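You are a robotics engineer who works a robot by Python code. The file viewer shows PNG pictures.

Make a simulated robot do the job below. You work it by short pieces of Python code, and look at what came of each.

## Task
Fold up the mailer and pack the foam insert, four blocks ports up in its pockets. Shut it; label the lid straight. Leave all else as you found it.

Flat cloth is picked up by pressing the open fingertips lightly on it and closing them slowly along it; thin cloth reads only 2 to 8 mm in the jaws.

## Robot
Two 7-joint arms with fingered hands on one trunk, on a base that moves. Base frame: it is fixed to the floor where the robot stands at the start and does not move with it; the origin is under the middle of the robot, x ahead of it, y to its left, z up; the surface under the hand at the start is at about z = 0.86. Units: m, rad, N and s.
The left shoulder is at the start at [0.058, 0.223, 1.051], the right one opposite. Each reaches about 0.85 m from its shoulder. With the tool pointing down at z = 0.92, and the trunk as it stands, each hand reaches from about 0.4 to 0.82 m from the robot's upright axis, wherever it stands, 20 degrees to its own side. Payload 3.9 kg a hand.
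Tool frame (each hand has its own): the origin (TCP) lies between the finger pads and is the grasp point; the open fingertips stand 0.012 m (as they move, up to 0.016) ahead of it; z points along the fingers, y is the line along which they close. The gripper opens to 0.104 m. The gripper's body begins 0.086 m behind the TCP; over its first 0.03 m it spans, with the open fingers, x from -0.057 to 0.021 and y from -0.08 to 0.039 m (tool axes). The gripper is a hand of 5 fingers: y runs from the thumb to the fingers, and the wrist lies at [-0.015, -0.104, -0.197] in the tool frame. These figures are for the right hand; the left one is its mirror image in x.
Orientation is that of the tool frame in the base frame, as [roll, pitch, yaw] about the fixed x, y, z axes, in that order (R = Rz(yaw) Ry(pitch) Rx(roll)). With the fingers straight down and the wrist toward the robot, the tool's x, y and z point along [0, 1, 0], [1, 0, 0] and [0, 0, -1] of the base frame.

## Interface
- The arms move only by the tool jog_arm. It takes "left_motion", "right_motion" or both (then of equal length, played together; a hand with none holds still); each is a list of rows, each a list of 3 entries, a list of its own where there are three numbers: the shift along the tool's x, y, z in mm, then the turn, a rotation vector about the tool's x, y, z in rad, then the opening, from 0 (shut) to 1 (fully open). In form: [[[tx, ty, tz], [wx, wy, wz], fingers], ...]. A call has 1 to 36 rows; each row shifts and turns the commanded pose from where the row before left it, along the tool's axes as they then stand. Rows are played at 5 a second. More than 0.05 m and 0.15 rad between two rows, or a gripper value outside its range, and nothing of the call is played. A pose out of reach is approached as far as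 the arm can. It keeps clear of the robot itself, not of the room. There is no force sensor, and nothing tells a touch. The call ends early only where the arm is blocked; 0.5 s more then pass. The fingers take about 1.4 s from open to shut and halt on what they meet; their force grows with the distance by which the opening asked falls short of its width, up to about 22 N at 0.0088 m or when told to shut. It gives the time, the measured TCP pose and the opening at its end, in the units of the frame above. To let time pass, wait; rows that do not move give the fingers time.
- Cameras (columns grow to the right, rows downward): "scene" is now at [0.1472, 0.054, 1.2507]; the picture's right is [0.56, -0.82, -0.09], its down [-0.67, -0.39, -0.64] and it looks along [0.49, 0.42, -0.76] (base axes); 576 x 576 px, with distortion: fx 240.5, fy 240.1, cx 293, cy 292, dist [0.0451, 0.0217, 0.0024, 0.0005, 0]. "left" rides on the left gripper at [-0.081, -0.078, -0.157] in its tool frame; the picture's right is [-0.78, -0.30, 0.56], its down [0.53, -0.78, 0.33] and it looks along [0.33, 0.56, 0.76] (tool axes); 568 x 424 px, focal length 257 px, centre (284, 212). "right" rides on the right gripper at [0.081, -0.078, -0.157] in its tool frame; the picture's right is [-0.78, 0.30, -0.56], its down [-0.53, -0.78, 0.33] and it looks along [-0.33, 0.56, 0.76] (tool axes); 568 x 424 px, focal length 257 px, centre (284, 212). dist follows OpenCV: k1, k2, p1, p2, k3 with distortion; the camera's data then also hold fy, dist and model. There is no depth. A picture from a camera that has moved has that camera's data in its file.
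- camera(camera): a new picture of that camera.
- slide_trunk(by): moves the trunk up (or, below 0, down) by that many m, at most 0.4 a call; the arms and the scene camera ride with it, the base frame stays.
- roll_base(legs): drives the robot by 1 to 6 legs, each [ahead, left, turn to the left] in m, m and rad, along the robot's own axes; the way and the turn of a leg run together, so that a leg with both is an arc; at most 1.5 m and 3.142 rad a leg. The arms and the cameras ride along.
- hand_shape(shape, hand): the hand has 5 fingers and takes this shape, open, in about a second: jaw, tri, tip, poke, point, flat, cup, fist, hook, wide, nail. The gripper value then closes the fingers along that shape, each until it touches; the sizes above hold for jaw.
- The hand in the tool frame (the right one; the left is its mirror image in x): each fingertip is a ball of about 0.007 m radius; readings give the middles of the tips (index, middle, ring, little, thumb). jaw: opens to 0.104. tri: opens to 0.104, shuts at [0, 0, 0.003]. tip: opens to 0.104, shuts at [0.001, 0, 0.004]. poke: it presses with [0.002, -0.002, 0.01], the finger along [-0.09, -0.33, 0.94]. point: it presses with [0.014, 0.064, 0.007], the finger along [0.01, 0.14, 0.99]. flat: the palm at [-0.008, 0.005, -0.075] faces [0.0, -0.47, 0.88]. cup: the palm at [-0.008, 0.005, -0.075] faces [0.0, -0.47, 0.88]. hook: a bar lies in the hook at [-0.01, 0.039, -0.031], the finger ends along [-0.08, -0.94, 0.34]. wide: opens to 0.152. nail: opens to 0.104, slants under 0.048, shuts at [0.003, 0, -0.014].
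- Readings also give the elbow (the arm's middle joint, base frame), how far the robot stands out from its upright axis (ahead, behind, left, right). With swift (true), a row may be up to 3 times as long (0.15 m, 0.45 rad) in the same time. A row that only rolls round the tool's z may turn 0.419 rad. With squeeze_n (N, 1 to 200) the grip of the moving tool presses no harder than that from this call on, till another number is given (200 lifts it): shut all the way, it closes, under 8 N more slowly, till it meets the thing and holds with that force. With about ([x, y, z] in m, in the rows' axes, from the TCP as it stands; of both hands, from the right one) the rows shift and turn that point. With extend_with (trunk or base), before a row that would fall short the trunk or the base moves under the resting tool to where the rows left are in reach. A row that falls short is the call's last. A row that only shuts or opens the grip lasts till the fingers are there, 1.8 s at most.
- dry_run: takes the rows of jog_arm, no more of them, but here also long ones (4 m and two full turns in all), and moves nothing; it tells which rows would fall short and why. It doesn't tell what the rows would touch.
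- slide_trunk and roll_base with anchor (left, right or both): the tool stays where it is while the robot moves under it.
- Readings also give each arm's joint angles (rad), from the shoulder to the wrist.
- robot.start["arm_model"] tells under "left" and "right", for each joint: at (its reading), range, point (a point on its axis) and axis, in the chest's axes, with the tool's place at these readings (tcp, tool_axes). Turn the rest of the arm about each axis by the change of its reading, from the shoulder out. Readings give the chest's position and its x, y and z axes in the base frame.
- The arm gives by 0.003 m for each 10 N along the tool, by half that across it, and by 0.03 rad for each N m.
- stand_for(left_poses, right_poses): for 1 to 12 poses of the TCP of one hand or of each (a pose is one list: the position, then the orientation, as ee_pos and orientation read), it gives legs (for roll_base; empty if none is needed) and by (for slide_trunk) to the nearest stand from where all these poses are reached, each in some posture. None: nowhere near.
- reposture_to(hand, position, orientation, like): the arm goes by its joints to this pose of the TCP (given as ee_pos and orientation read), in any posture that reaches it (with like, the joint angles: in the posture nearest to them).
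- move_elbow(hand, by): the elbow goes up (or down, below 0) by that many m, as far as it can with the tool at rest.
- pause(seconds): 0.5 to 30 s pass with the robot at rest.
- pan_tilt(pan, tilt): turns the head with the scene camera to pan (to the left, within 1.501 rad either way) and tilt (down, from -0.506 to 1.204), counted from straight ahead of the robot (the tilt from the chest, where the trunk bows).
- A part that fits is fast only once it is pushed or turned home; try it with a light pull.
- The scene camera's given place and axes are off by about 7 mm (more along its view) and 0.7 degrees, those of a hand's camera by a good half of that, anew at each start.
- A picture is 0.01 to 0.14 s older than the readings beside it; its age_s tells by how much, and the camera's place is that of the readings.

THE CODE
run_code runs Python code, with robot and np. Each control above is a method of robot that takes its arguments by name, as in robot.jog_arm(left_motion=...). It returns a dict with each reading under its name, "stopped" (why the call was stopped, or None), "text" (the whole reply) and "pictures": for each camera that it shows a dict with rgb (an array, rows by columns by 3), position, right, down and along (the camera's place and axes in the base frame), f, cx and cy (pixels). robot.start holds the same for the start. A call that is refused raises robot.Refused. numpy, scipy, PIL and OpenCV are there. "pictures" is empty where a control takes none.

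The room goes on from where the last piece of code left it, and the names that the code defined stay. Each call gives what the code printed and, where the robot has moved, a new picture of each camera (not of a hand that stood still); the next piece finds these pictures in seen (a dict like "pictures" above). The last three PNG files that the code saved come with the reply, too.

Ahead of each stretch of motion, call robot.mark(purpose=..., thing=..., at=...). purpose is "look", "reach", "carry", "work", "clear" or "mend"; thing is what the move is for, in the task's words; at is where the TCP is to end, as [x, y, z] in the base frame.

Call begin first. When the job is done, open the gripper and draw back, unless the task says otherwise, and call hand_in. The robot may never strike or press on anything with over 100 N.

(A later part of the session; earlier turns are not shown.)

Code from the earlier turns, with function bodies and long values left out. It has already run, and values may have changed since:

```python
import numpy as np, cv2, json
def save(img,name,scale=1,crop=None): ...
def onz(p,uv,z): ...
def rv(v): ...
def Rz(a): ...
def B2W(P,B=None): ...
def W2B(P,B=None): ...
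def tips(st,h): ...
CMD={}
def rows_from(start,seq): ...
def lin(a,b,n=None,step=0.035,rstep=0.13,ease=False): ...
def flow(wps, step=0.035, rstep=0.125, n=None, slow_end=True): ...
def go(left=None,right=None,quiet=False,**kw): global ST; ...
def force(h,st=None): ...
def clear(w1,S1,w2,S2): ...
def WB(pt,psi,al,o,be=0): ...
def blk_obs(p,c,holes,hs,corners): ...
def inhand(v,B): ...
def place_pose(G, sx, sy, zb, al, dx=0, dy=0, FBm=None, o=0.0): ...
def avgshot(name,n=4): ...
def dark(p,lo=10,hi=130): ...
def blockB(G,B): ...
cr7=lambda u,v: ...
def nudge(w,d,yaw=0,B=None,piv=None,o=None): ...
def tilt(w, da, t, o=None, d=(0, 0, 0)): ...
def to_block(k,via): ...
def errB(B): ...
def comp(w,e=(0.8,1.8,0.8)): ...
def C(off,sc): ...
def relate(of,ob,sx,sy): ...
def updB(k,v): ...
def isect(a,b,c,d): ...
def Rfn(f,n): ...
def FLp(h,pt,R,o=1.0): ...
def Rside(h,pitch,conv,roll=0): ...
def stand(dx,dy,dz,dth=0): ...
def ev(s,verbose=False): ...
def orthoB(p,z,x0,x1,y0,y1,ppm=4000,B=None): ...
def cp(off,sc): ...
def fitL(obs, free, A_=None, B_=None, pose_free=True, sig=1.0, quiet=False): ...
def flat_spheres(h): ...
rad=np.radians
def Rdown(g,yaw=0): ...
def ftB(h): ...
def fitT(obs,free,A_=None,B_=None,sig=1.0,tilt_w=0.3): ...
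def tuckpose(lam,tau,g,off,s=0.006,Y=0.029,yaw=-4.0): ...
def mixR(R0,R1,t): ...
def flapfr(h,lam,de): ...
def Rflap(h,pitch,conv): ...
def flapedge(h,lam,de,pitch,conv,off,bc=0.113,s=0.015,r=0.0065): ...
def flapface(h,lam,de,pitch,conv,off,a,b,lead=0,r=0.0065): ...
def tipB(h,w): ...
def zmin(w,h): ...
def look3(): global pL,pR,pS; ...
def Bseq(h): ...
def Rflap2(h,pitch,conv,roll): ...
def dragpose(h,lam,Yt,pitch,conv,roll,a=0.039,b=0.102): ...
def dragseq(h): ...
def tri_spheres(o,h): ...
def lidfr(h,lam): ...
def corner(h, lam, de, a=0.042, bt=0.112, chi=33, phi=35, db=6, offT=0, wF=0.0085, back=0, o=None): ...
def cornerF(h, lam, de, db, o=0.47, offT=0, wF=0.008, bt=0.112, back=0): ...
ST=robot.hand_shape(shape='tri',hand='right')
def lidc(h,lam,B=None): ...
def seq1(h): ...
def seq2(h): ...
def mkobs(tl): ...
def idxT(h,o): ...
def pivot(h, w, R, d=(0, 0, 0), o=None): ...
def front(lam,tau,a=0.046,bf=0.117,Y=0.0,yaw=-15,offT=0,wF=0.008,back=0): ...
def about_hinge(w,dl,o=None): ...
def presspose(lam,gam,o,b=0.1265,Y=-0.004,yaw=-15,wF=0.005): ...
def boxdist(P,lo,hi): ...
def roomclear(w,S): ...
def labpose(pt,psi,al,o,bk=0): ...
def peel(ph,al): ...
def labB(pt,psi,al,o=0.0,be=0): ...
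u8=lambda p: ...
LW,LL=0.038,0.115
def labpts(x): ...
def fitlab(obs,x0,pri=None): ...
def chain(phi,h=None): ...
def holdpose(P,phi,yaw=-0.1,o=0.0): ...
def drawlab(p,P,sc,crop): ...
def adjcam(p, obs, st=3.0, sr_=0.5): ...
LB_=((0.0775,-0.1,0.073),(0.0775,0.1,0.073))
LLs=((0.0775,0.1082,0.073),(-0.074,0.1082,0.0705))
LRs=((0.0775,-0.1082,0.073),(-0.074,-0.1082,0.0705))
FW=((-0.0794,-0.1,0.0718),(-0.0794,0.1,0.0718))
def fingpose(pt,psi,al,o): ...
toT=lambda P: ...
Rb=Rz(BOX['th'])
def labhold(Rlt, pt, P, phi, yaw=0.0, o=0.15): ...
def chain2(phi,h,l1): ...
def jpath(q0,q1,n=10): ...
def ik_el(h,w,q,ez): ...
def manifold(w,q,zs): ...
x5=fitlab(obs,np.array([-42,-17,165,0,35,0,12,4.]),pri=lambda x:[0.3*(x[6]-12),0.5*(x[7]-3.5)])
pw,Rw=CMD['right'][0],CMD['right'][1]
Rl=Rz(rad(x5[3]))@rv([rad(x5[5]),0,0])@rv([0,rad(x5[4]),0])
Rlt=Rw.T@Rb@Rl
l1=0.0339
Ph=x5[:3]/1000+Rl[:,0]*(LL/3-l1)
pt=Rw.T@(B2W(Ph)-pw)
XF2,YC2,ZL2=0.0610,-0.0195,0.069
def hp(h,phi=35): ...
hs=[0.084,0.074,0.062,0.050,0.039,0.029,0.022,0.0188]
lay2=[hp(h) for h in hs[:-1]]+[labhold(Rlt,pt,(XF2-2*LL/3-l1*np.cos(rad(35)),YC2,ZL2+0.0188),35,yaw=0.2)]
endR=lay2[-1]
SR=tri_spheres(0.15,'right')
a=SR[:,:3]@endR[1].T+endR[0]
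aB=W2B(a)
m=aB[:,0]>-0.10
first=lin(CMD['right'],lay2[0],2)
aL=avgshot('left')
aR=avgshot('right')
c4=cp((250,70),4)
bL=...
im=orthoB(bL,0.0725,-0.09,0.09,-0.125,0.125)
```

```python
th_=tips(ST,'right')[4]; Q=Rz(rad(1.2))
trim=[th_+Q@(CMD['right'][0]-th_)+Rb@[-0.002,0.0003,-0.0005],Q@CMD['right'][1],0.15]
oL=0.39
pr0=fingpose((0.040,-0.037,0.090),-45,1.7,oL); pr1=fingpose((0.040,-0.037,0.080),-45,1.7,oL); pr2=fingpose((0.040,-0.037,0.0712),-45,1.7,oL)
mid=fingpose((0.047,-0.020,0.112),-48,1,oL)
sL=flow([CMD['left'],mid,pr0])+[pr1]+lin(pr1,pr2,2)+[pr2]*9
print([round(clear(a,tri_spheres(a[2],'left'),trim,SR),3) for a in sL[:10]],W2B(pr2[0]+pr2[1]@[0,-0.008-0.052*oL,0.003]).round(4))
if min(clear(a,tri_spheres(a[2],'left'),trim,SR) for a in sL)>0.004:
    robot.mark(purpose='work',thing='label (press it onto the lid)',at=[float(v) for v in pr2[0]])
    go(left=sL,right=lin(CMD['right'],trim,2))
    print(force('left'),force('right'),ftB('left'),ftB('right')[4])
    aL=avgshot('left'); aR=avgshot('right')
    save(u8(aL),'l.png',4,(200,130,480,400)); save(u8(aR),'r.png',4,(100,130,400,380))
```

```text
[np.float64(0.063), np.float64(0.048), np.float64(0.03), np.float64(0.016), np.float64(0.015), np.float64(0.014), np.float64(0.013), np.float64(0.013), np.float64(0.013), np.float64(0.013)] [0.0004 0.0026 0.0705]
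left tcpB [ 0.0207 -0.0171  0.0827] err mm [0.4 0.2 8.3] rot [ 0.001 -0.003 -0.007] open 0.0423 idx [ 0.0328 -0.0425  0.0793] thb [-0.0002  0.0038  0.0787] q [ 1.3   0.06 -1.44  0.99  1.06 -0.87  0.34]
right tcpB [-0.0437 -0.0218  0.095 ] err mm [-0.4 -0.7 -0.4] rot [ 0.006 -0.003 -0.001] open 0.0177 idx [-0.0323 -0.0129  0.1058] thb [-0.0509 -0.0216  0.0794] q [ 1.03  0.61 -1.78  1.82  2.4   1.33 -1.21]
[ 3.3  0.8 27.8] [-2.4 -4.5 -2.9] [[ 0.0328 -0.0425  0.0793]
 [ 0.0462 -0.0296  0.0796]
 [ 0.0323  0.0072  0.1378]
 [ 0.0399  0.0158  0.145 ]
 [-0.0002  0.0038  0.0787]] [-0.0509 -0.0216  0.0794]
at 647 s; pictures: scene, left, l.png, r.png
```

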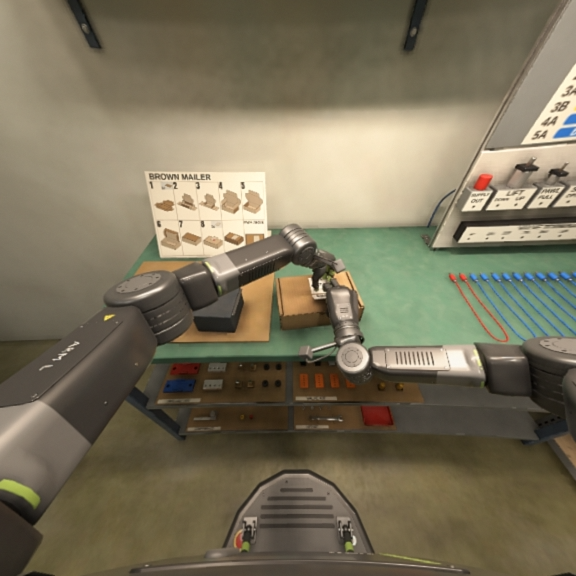

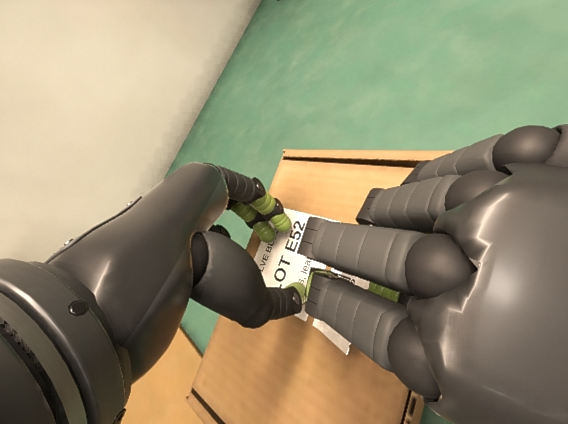

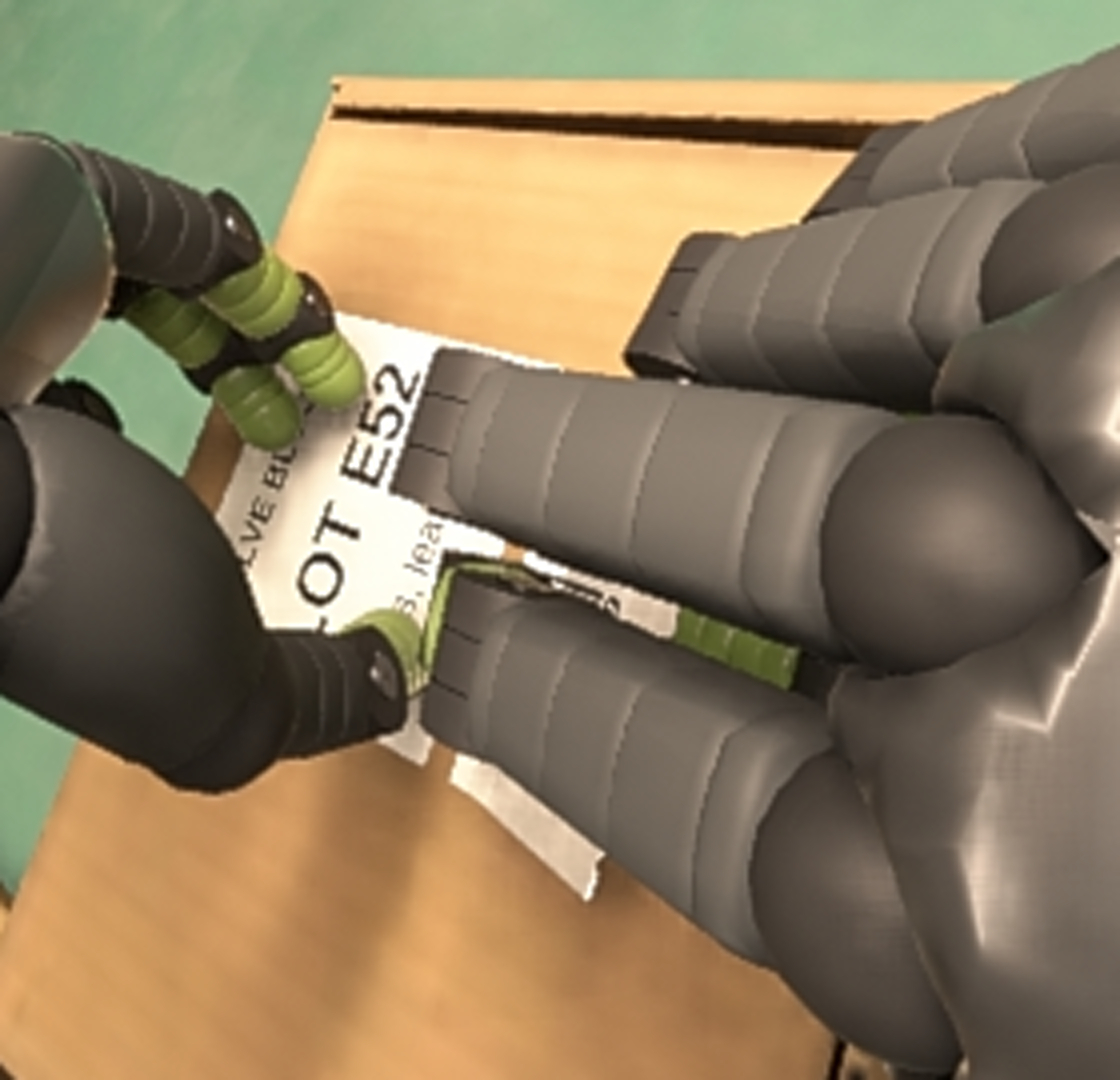

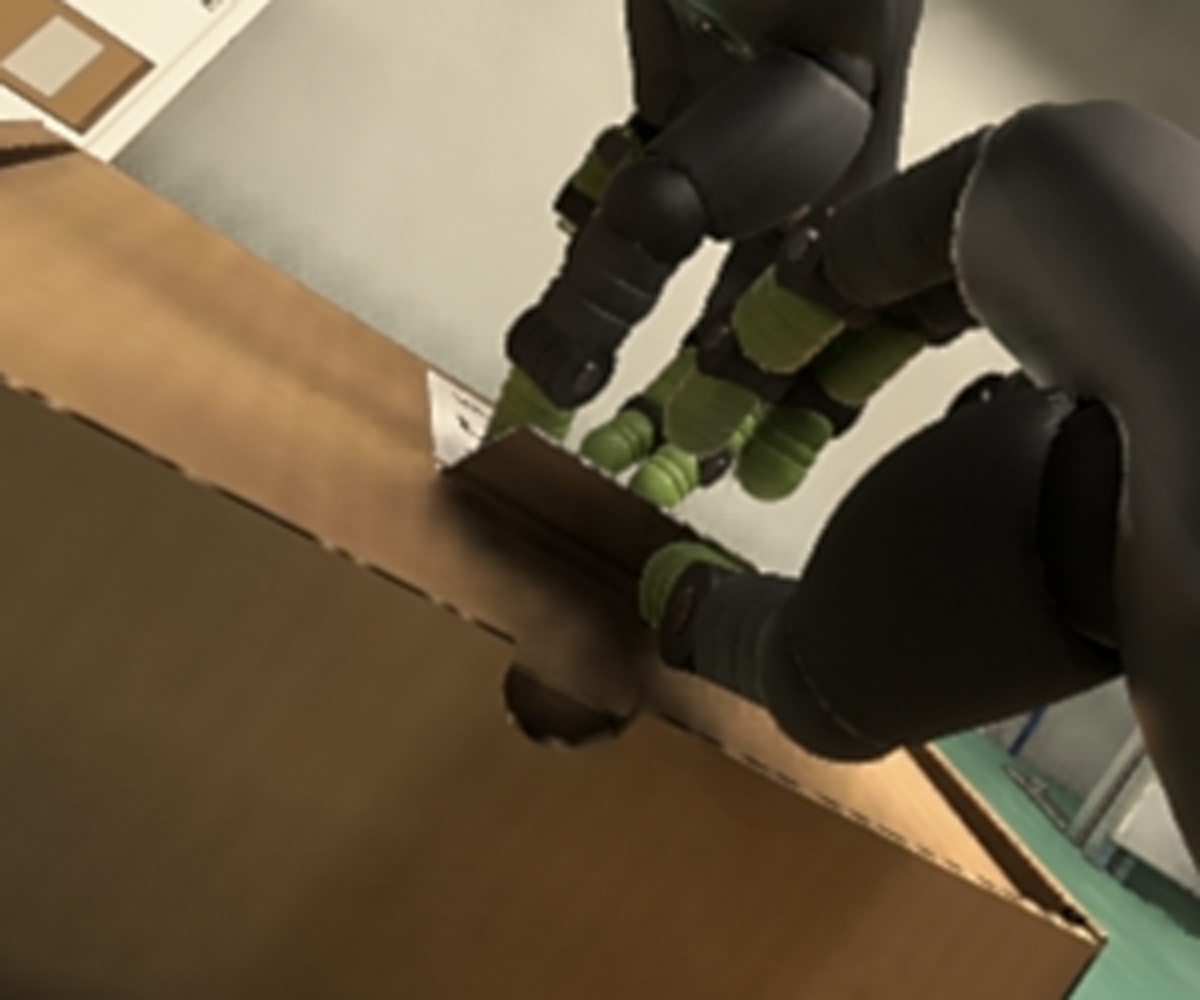

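```python
aL0=aL; aR0=aR
d_=Rb@np.array([-np.cos(rad(38)),0,np.sin(rad(38))])
w1=[CMD['right'][0]+0.0055*d_,CMD['right'][1],0.15]
robot.mark(purpose='clear',thing='label (peel the thumb off its end)',at=[float(v) for v in CMD['right'][0]+0.02*d_])
go(right=lin(CMD['right'],w1,4))
print(force('left'),force('right'),ftB('left')[[0,1,4]],ftB('right')[4])
aL=avgshot('left'); aR=avgshot('right')
save(u8(aL),'l.png',4,(200,130,480,400)); save(u8(aR),'r.png',4,(100,130,400,380))
```

```text
right tcpB [-0.0495 -0.0209  0.0991] err mm [-1.8  0.2  0.3] rot [ 0.006 -0.003 -0.001] open 0.0177 idx [-0.0381 -0.012   0.1099] thb [-0.0567 -0.0207  0.0835] q [ 1.03  0.62 -1.78  1.84  2.4   1.34 -1.22]
[ 1.9  5.  29.1] [-7.5  0.9 -1.2] [[ 0.0327 -0.0418  0.0795]
 [ 0.047  -0.0308  0.0791]
 [ 0.001   0.0031  0.0795]] [-0.0567 -0.0207  0.0835]
at 649 s; pictures: scene, right, l.png, r.png
```

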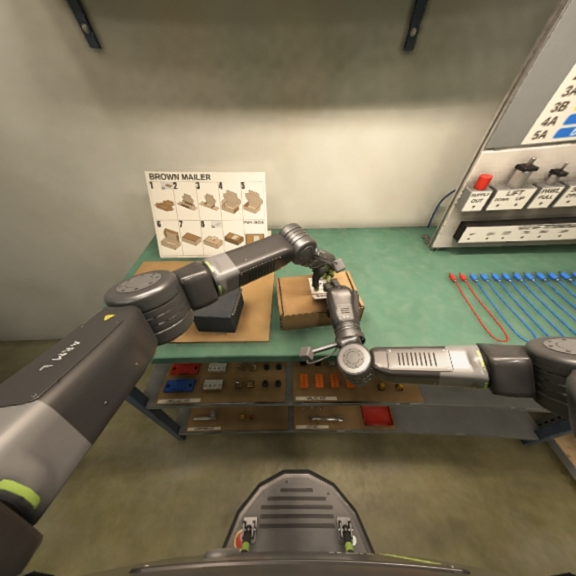

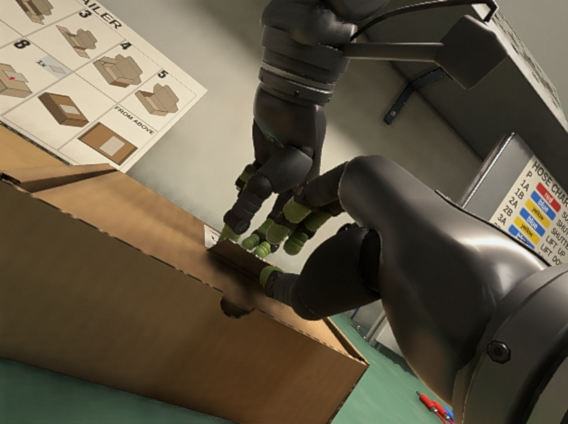

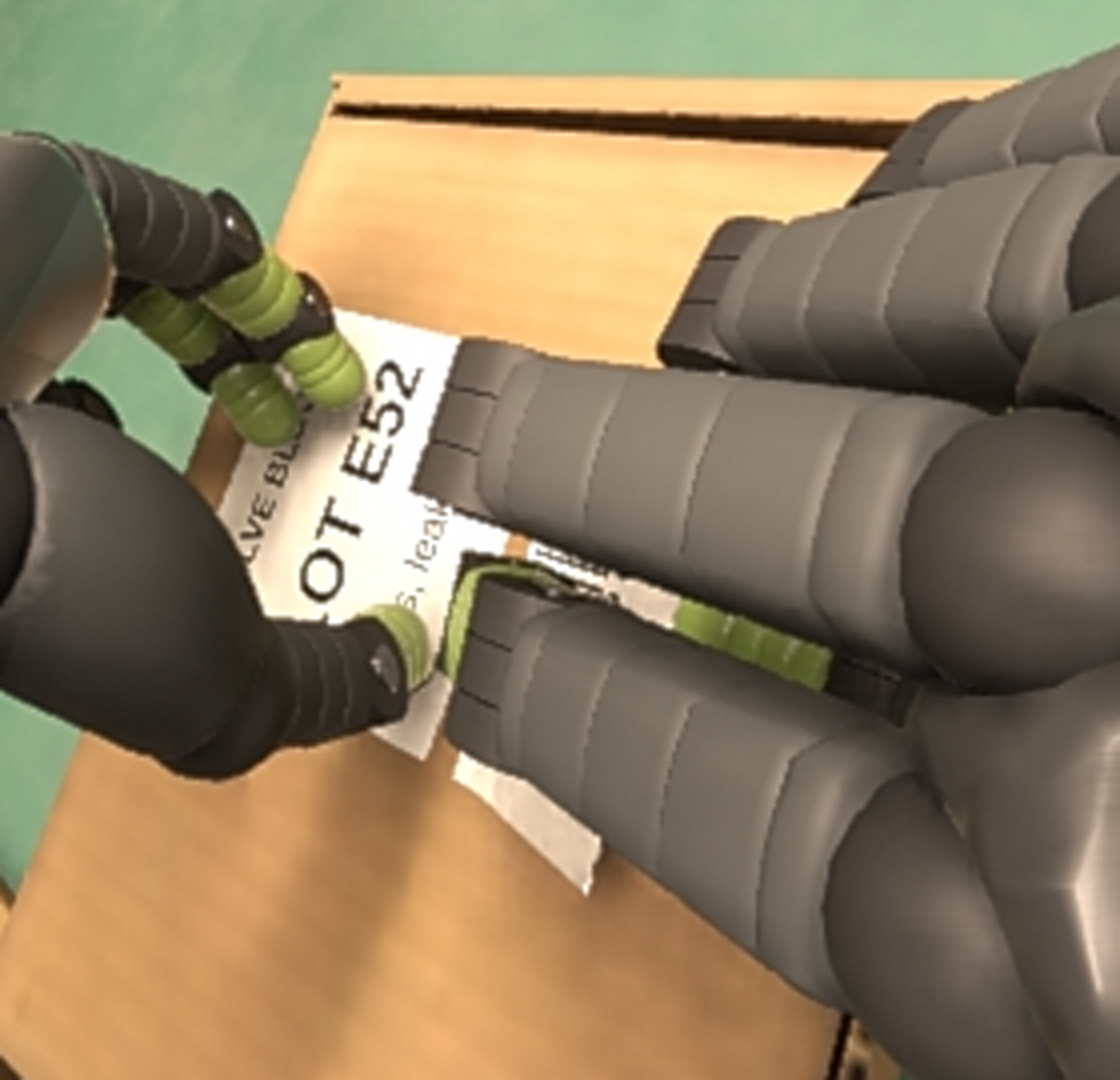

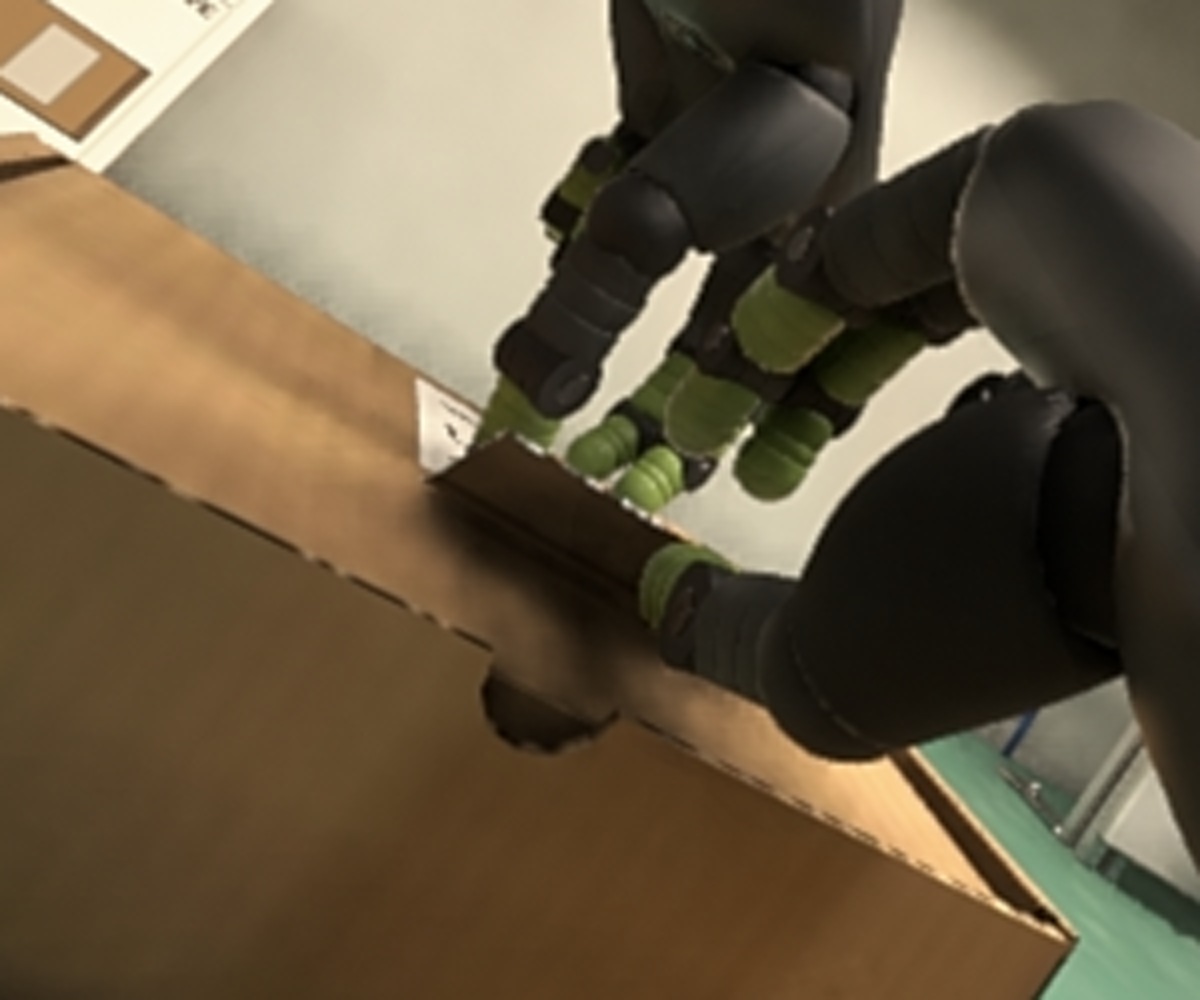

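```python
aL0=aL; aR0=aR
d2=Rb@np.array([-np.cos(rad(25)),0,np.sin(rad(25))])
w2=[CMD['right'][0]+0.006*d2,CMD['right'][1],0.15]; w3=[CMD['right'][0]+0.022*d2,CMD['right'][1],0.15]
go(right=lin(CMD['right'],w2,3)+lin(w2,w3,3))
print(force('left'),force('right'),ftB('left')[[0,1,4]],ftB('right')[4])
aL=avgshot('left'); aR=avgshot('right')
save(u8(aL),'l.png',4,(200,130,480,400)); save(u8(aR),'r.png',4,(100,130,400,380))
```

```text
right tcpB [-0.0676 -0.0208  0.1081] err mm [ 0.1  0.4 -0. ] rot [ 0.005 -0.002 -0.003] open 0.0177 idx [-0.0562 -0.0119  0.1189] thb [-0.0748 -0.0205  0.0925] q [ 1.02  0.65 -1.78  1.93  2.4   1.38 -1.26]
[ 7.7  2.8 27.8] [ 0.3  2.4 -0. ] [[ 0.0336 -0.0421  0.0793]
 [ 0.0457 -0.0306  0.0798]
 [ 0.001   0.0032  0.0795]] [-0.0748 -0.0205  0.0925]
at 650 s; pictures: scene, right, l.png, r.png
```

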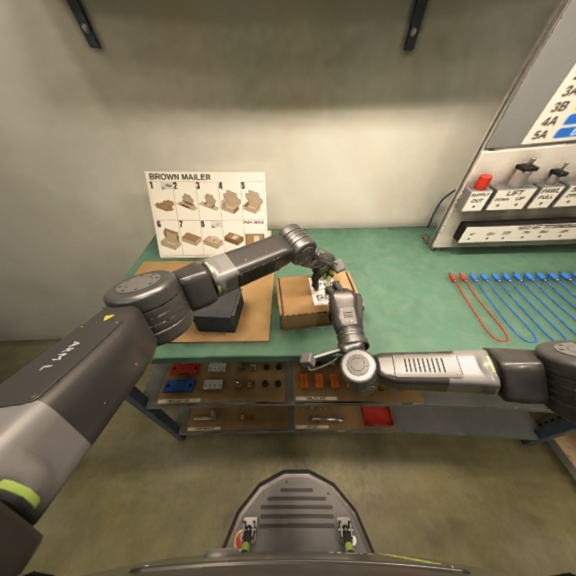

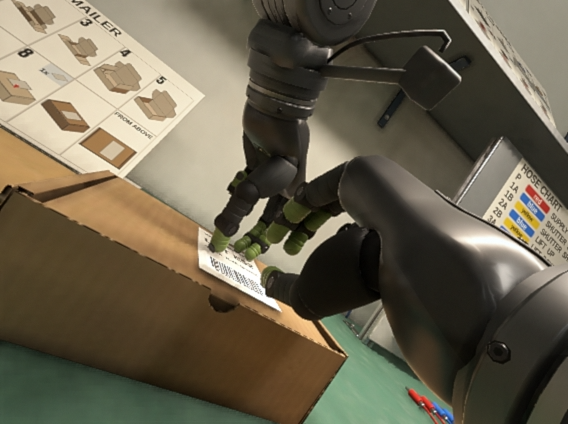

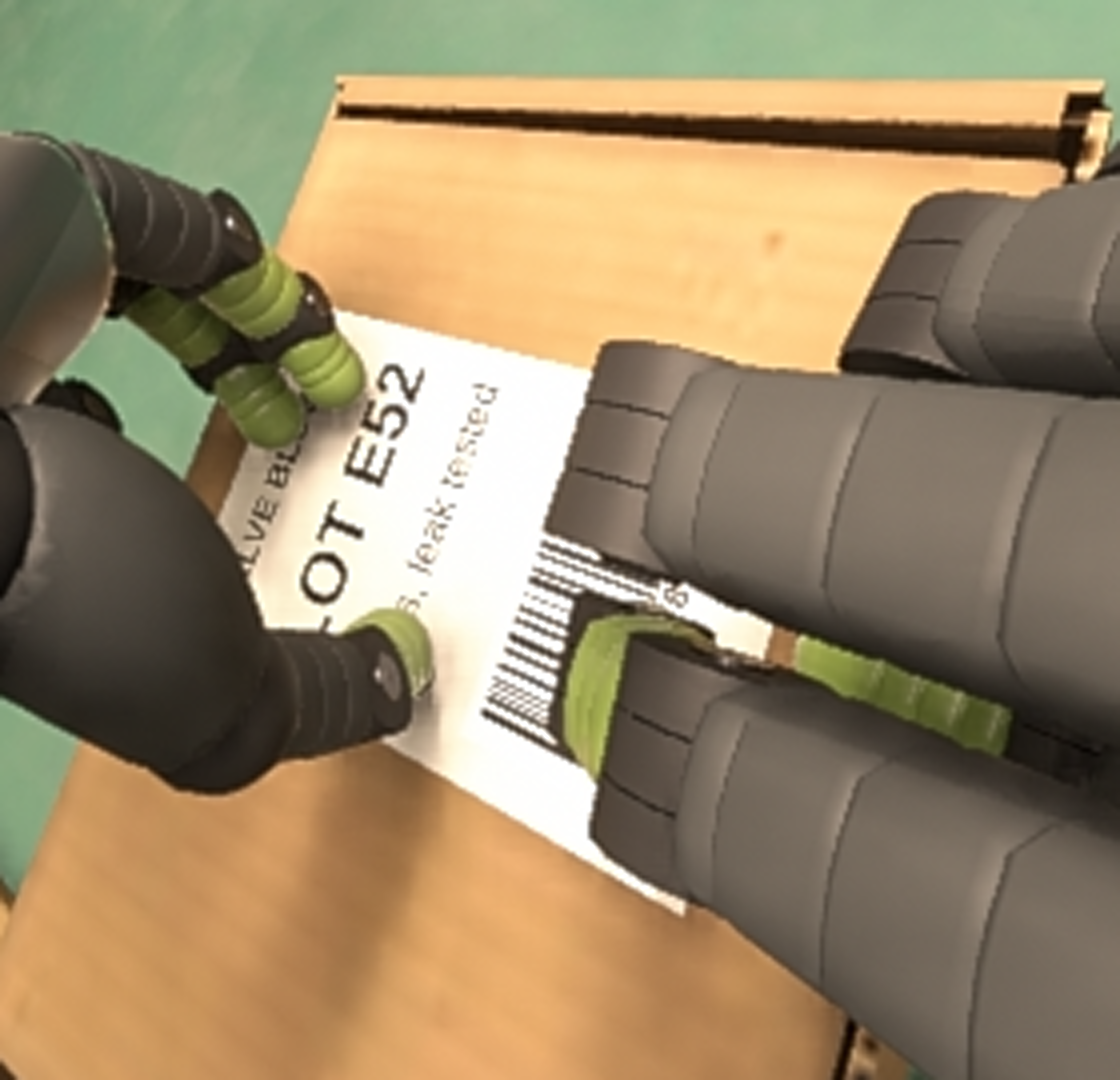

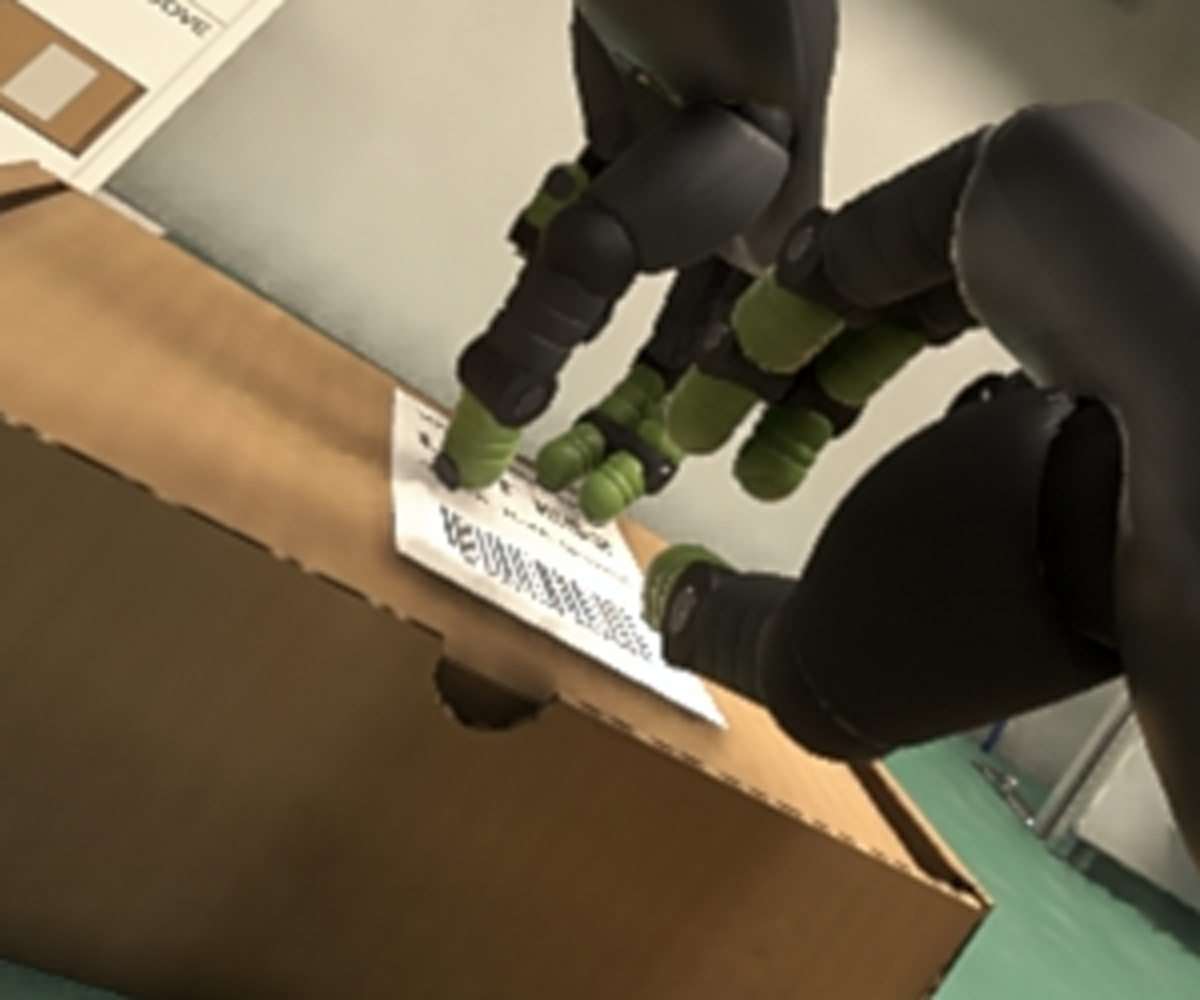

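```python
backR=WB((-0.175,-0.135,0.165),8,54,1.0)
viaR=[CMD['right'][0]+Rb@[-0.045,-0.025,0.022],CMD['right'][1],0.4]
sR=flow([CMD['right'],viaR,backR])
oL=0.37
u0=fingpose((0.040,-0.037,0.081),-45,1.7,0.39); u1=fingpose((0.036,-0.038,0.092),-47,1.7,0.39); u2=fingpose((0.002,-0.042,0.100),-60,1.4,0.38)
n0=fingpose((-0.031,-0.047,0.092),-74,1.2,oL); n1=fingpose((-0.032,-0.047,0.081),-75,1.2,oL); n2=fingpose((-0.032,-0.047,0.0705),-75,1.2,oL)
sL=[u0,u1]+flow([u1,u2,n0],step=0.03)+[n1]+lin(n1,n2,2)+[n2]*8
sRx=sR+[sR[-1]]*(len(sL)-len(sR))
print(len(sR),len(sL),[round(float(clear(a,tri_spheres(a[2],'left'),b,tri_spheres(b[2],'right'))),3) for a,b in zip(sL,sRx)][:12])
print(W2B(n2[0]+n2[1]@[0,-0.008-0.052*oL,0.003]).round(4))
t=robot.dry_run(left_motion=rows_from(CMD['left'],sL),right_motion=rows_from(CMD['right'],sRx))['text']; print(t[:300])
if 'every row is in reach' in t:
    robot.mark(purpose='work',thing='label (press its near end down)',at=[float(v) for v in n2[0]])
    go(left=sL,right=sR)
    print(force('left'),ftB('left')[[0,1,4]])
    aL=avgshot('left'); aR=avgshot('right')
    save(u8(aL),'l.png',3,(150,60,530,424)); save(u8(aR),'r.png',4,(30,110,330,360))
```

```text
6 18 [0.037, 0.043, 0.052, 0.079, 0.11, 0.113, 0.109, 0.113, 0.115, 0.118, 0.118, 0.118]
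[-0.046   0.0051  0.0704]
every row is in reach
left fingertips at the last pose, as now bent (base frame): [[0.482, 0.0, 0.931], [0.496, 0.01, 0.931], [0.489, 0.048, 0.989], [0.498, 0.056, 0.996], [0.456, 0.05, 0.932]]
right fingertips at the last pose, as now bent (base frame): [[0.393, -0.116, 1.035], [0.403, -0.132, 1.03
left tcpB [-0.0394 -0.0198  0.0815] err mm [-0.5  1.3  7.6] rot [0.006 0.003 0.006] open 0.0371 idx [-0.0413 -0.0467  0.0773] thb [-0.0466  0.0063  0.0768] q [ 1.26  0.12 -1.38  1.08  1.41 -0.92 -0.3 ]
right tcpB [-0.1749 -0.1346  0.1652] err mm [0.1 0.4 0.2] rot [ 0.004 -0.001 -0.005] open 0.0974 idx [-0.1391 -0.1214  0.2092] thb [-0.2082 -0.1384  0.1166] q [ 1.13  1.33 -1.89  2.32  2.15  0.98 -1.01]
[-3.2  8.  25.1] [[-0.0413 -0.0467  0.0773]
 [-0.0236 -0.0431  0.0778]
 [-0.0466  0.0063  0.0768]]
at 656 s; pictures: scene, right, left, l.png, r.png
```

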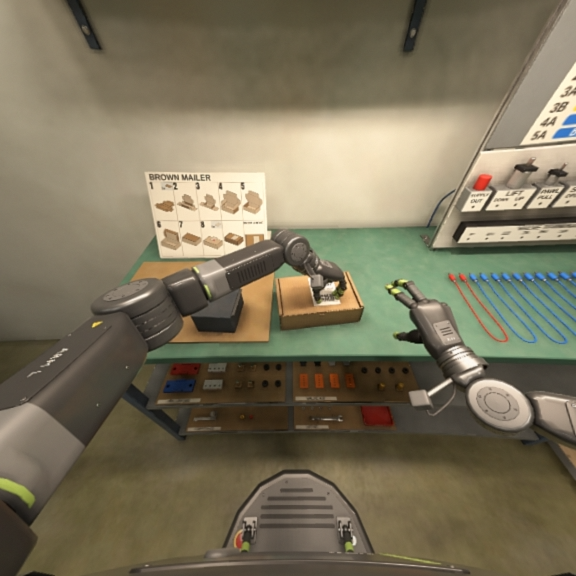

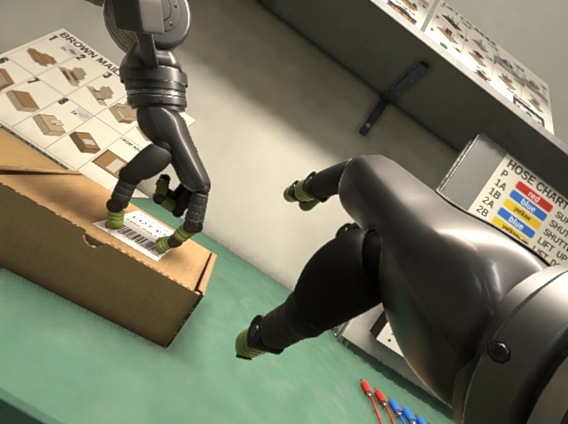

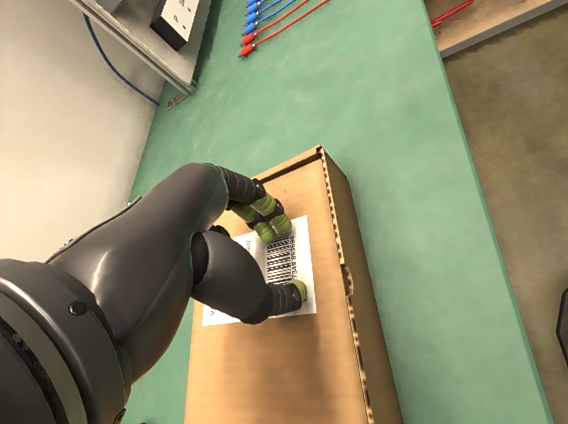

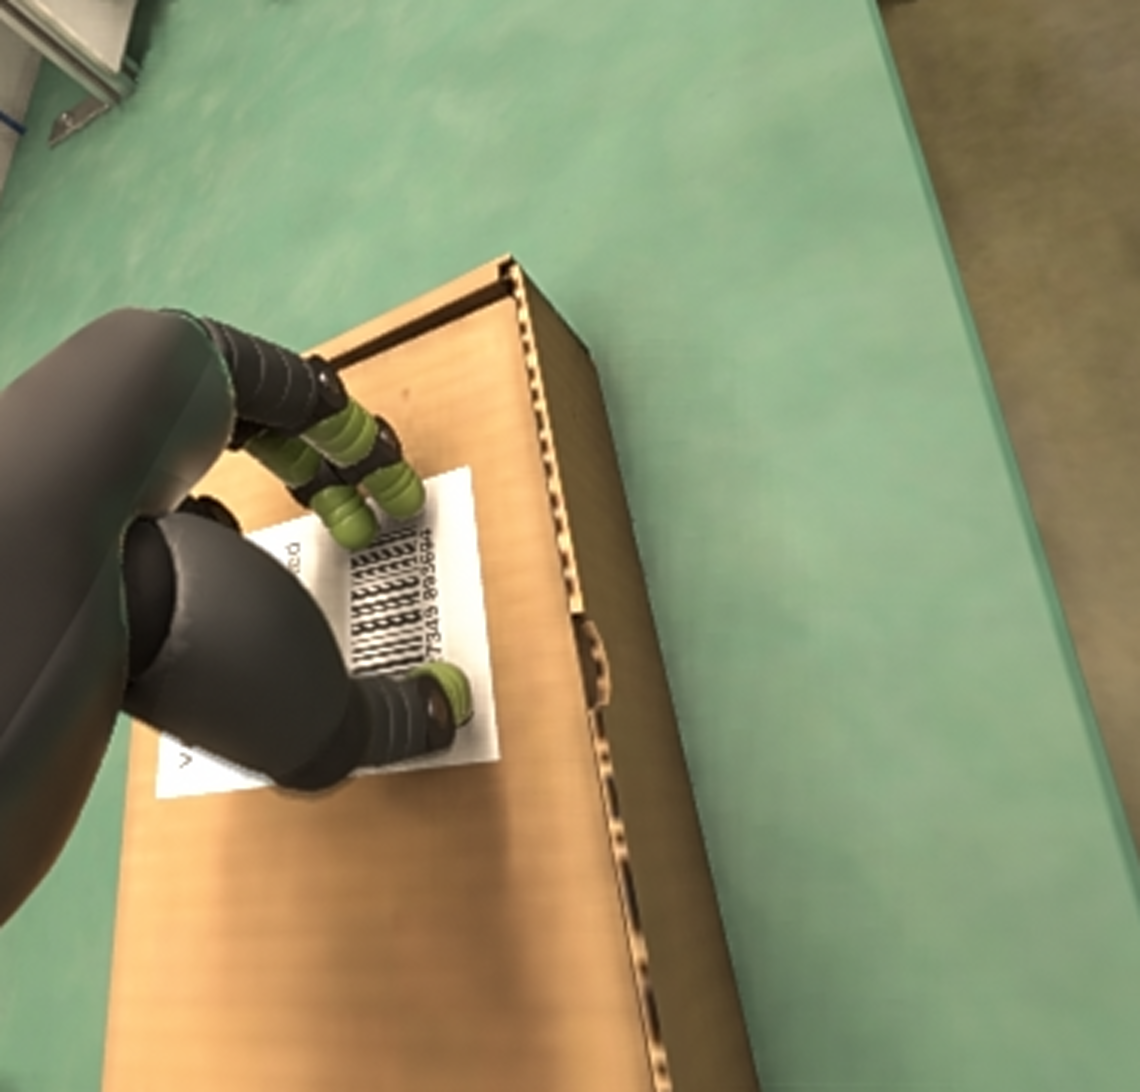

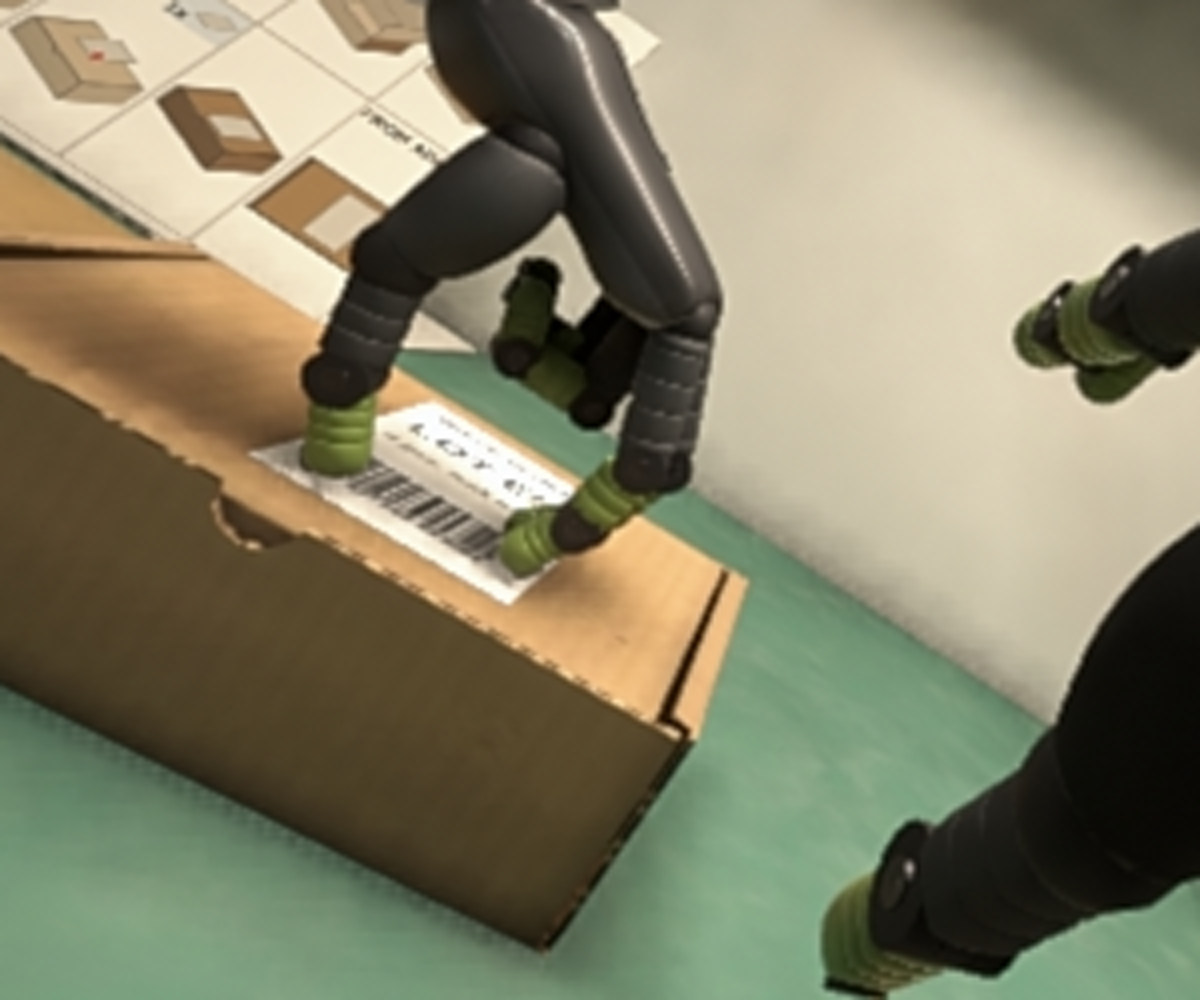

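```python
c3=cp((150,60),3)
def lidmeasure(p,lines,pts):
    b=adjcam(p,lines); out={}
    for n,uv in pts.items():
        P=W2B(onz(b,uv,0.86+0.0715))[0]; z=0.0705+(P[0]+0.074)/0.1515*0.0025; out[n]=W2B(onz(b,uv,0.86+z))[0]; print(n,out[n].round(4))
    return b,out
bL,m=lidmeasure(aL,[(LB_,c3(131,740)),(LB_,c3(116,920)),(LB_,c3(102,1080)),(LRs,c3(350,366)),(LRs,c3(500,297)),(FW,c3(525,320)),(FW,c3(570,570)),(FW,c3(610,790)),(FW,c3(655,1060))],dict(nearL=c3(498,759),nearR=c3(469,466),farL=c3(156,797),right=c3(260,531)))
ang=lambda a,b: np.degrees(np.arctan2(*(b-a)[[1,0]]))
print('left edge',ang(m['nearL'],m['farL']).round(1),'right edge',ang(m['nearR'],m['right']).round(1),'near edge',(ang(m['nearR'],m['nearL'])-90).round(1))
aR0=aR; aL0=aL
e1=fingpose((-0.032,-0.047,0.0760),-75,1.2,oL); e2=fingpose((-0.023,-0.047,0.0761),-75,1.2,oL)
robot.mark(purpose='work',thing='label (smooth it lightly, to see that it holds)',at=[float(v) for v in e2[0]])
go(left=lin(CMD['left'],e1,2)+lin(e1,e2,3))
print(force('left'),ftB('left')[[0,1,4]])
aL=avgshot('left'); aR=avgshot('right')
A_=u8(aR0)[190:290,70:230]; B_=u8(aR)[190:290,70:230]
save(np.vstack([A_,B_,np.clip(128+2*(B_.astype(int)-A_),0,255).astype(np.uint8)]),'r.png',5); save(u8(aL),'l.png',3,(150,60,530,424))
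```

```text
cam [-0.1 -0.7  1.2 -0.1 -0.2  0.1] res [ 0.1 -0.1 -0.1  0.3 -0.2  0.  -0.1 -0.3  0.5]
nearL [-0.0536  0.0192  0.0708]
nearR [-0.0554 -0.0574  0.0708]
farL [0.0637 0.0164 0.0728]
right [ 0.0227 -0.0598  0.0721]
left edge -1.4 right edge -1.8 near edge -1.4
left tcpB [-0.0312 -0.0209  0.0813] err mm [-1.2  0.2  1.8] rot [0.003 0.002 0.006] open 0.036 idx [-0.033  -0.0477  0.0772] thb [-0.0396  0.0038  0.0775] q [ 1.26  0.1  -1.36  1.03  1.43 -0.92 -0.34]
[-8.1  1.1  5.8] [[-0.033  -0.0477  0.0772]
 [-0.0159 -0.0438  0.0768]
 [-0.0396  0.0038  0.0775]]
at 659 s; pictures: scene, left, r.png, l.png
```

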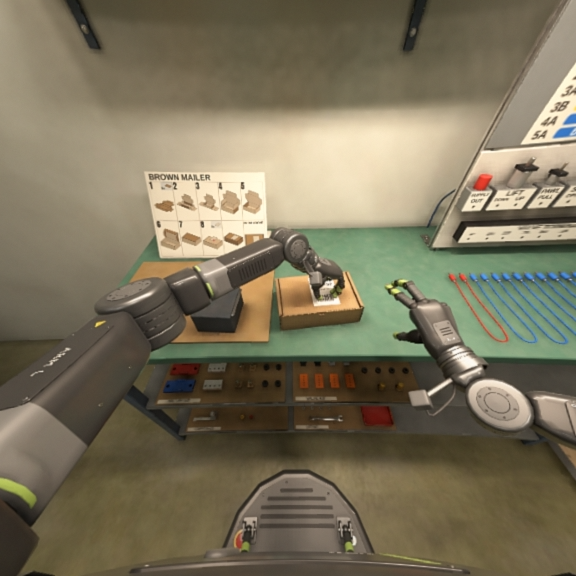

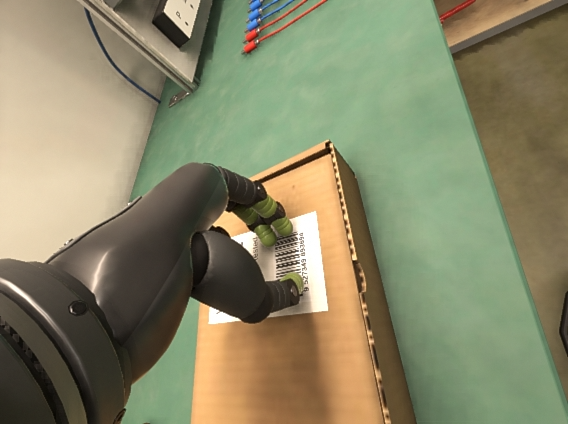

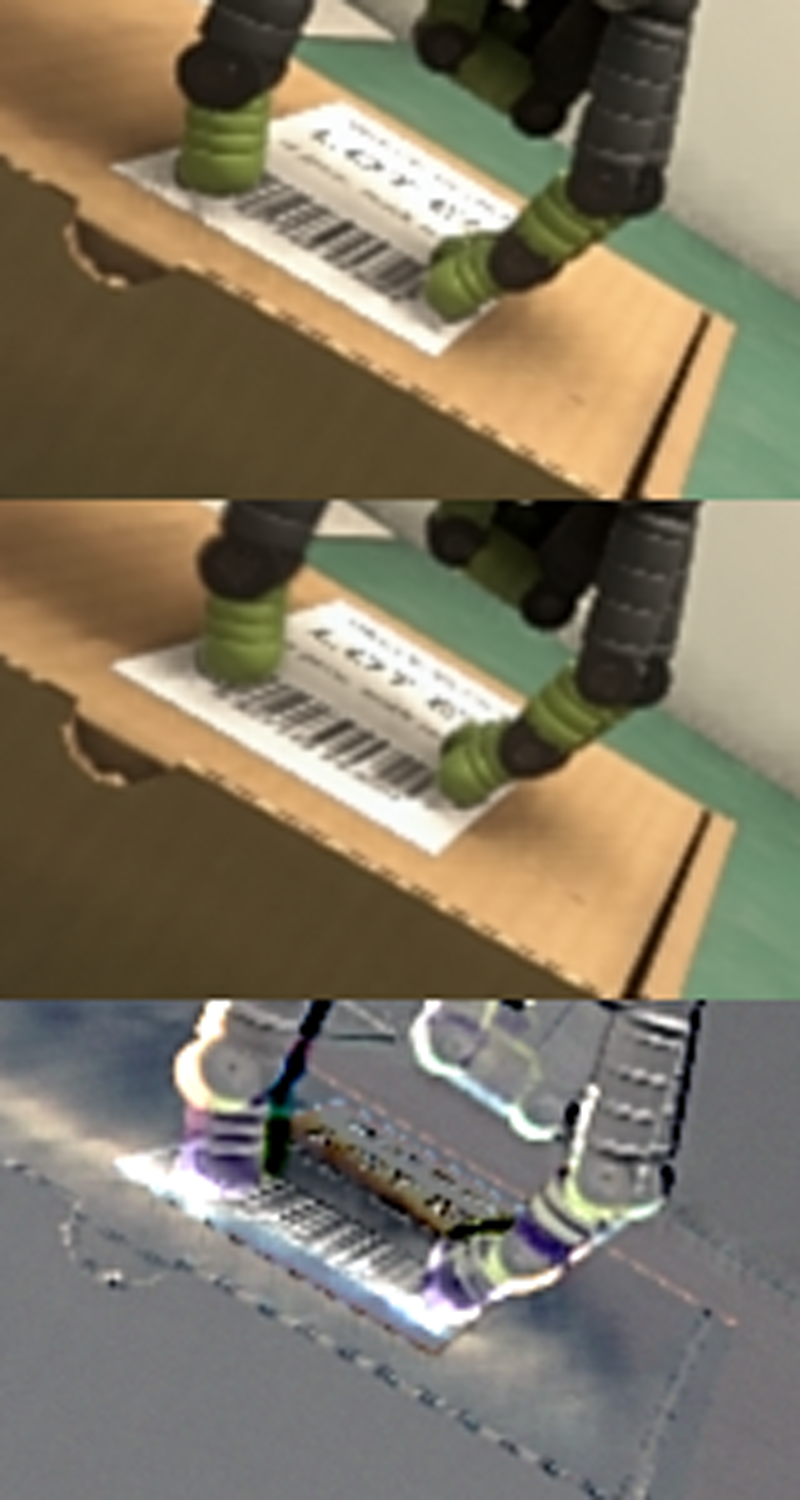

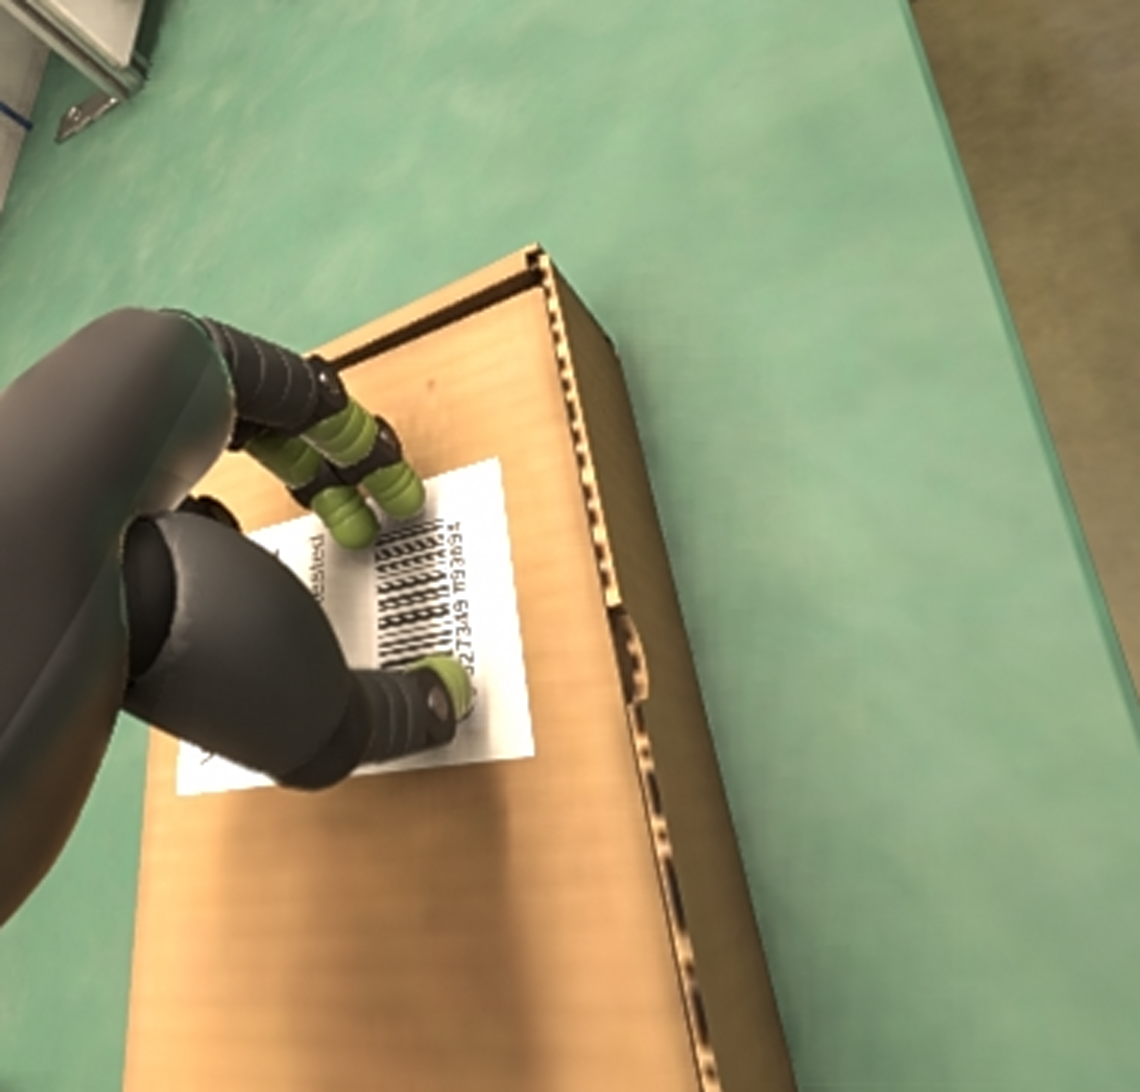

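```python
e3=fingpose((0.044,-0.047,0.0772),-75,1.2,oL)
robot.mark(purpose='work',thing='label (smooth it to its far end)',at=[float(v) for v in e3[0]])
st=lin(CMD['left'],e3,6)
up=fingpose((0.045,-0.044,0.100),-74,2,0.42); outL=WB((-0.035,0.14,0.205),-55,8,1.0); mid=WB((0.02,0.03,0.16),-66,5,0.7)
aw=[fingpose((0.046,-0.047,0.086),-75,1.2,oL)]; aw+=flow([aw[0],up,mid,outL])
t=robot.dry_run(left_motion=rows_from(CMD['left'],st+aw))['text']; print(t[:200])
if 'every row is in reach' in t:
    if go(left=st):
        print(force('left'))
        robot.mark(purpose='clear',thing='mailer',at=[float(v) for v in outL[0]])
        go(left=aw)
    aL=avgshot('left'); aR=avgshot('right'); aS=avgshot('scene')
    save(u8(aL),'l.png',3,(200,60,568,400)); save(u8(aR),'r.png',5,(0,130,240,360)); save(u8(aS),'s.png',8,(255,245,395,350))
```

```text
every row is in reach
left fingertips at the last pose, as now bent (base frame): [[0.433, 0.158, 1.065], [0.443, 0.173, 1.066], [0.42, 0.208, 1.124], [0.426, 0.217, 1.13], [0.403, 0.189, 1.061]]
left tcpB [ 0.0359 -0.0217  0.0836] err mm [-1.1 -0.6  3. ] rot [0.004 0.004 0.006] open 0.0405 idx [ 0.034  -0.0486  0.0794] thb [0.0286 0.0043 0.0806] q [ 1.33 -0.15 -1.26  0.38  1.63 -0.98 -0.82]
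[-7.6 -4.4  9.9]
left tcpB [-0.0357  0.1407  0.2052] err mm [-0.7  0.7  0.2] rot [0.001 0.003 0.002] open 0.0969 idx [-0.0125  0.0924  0.2076] thb [-0.0692  0.1876  0.1954] q [ 1.48  0.69 -1.43  1.71  1.34 -0.89  0.24]
at 667 s; pictures: scene, left, l.png, r.png, s.png
```

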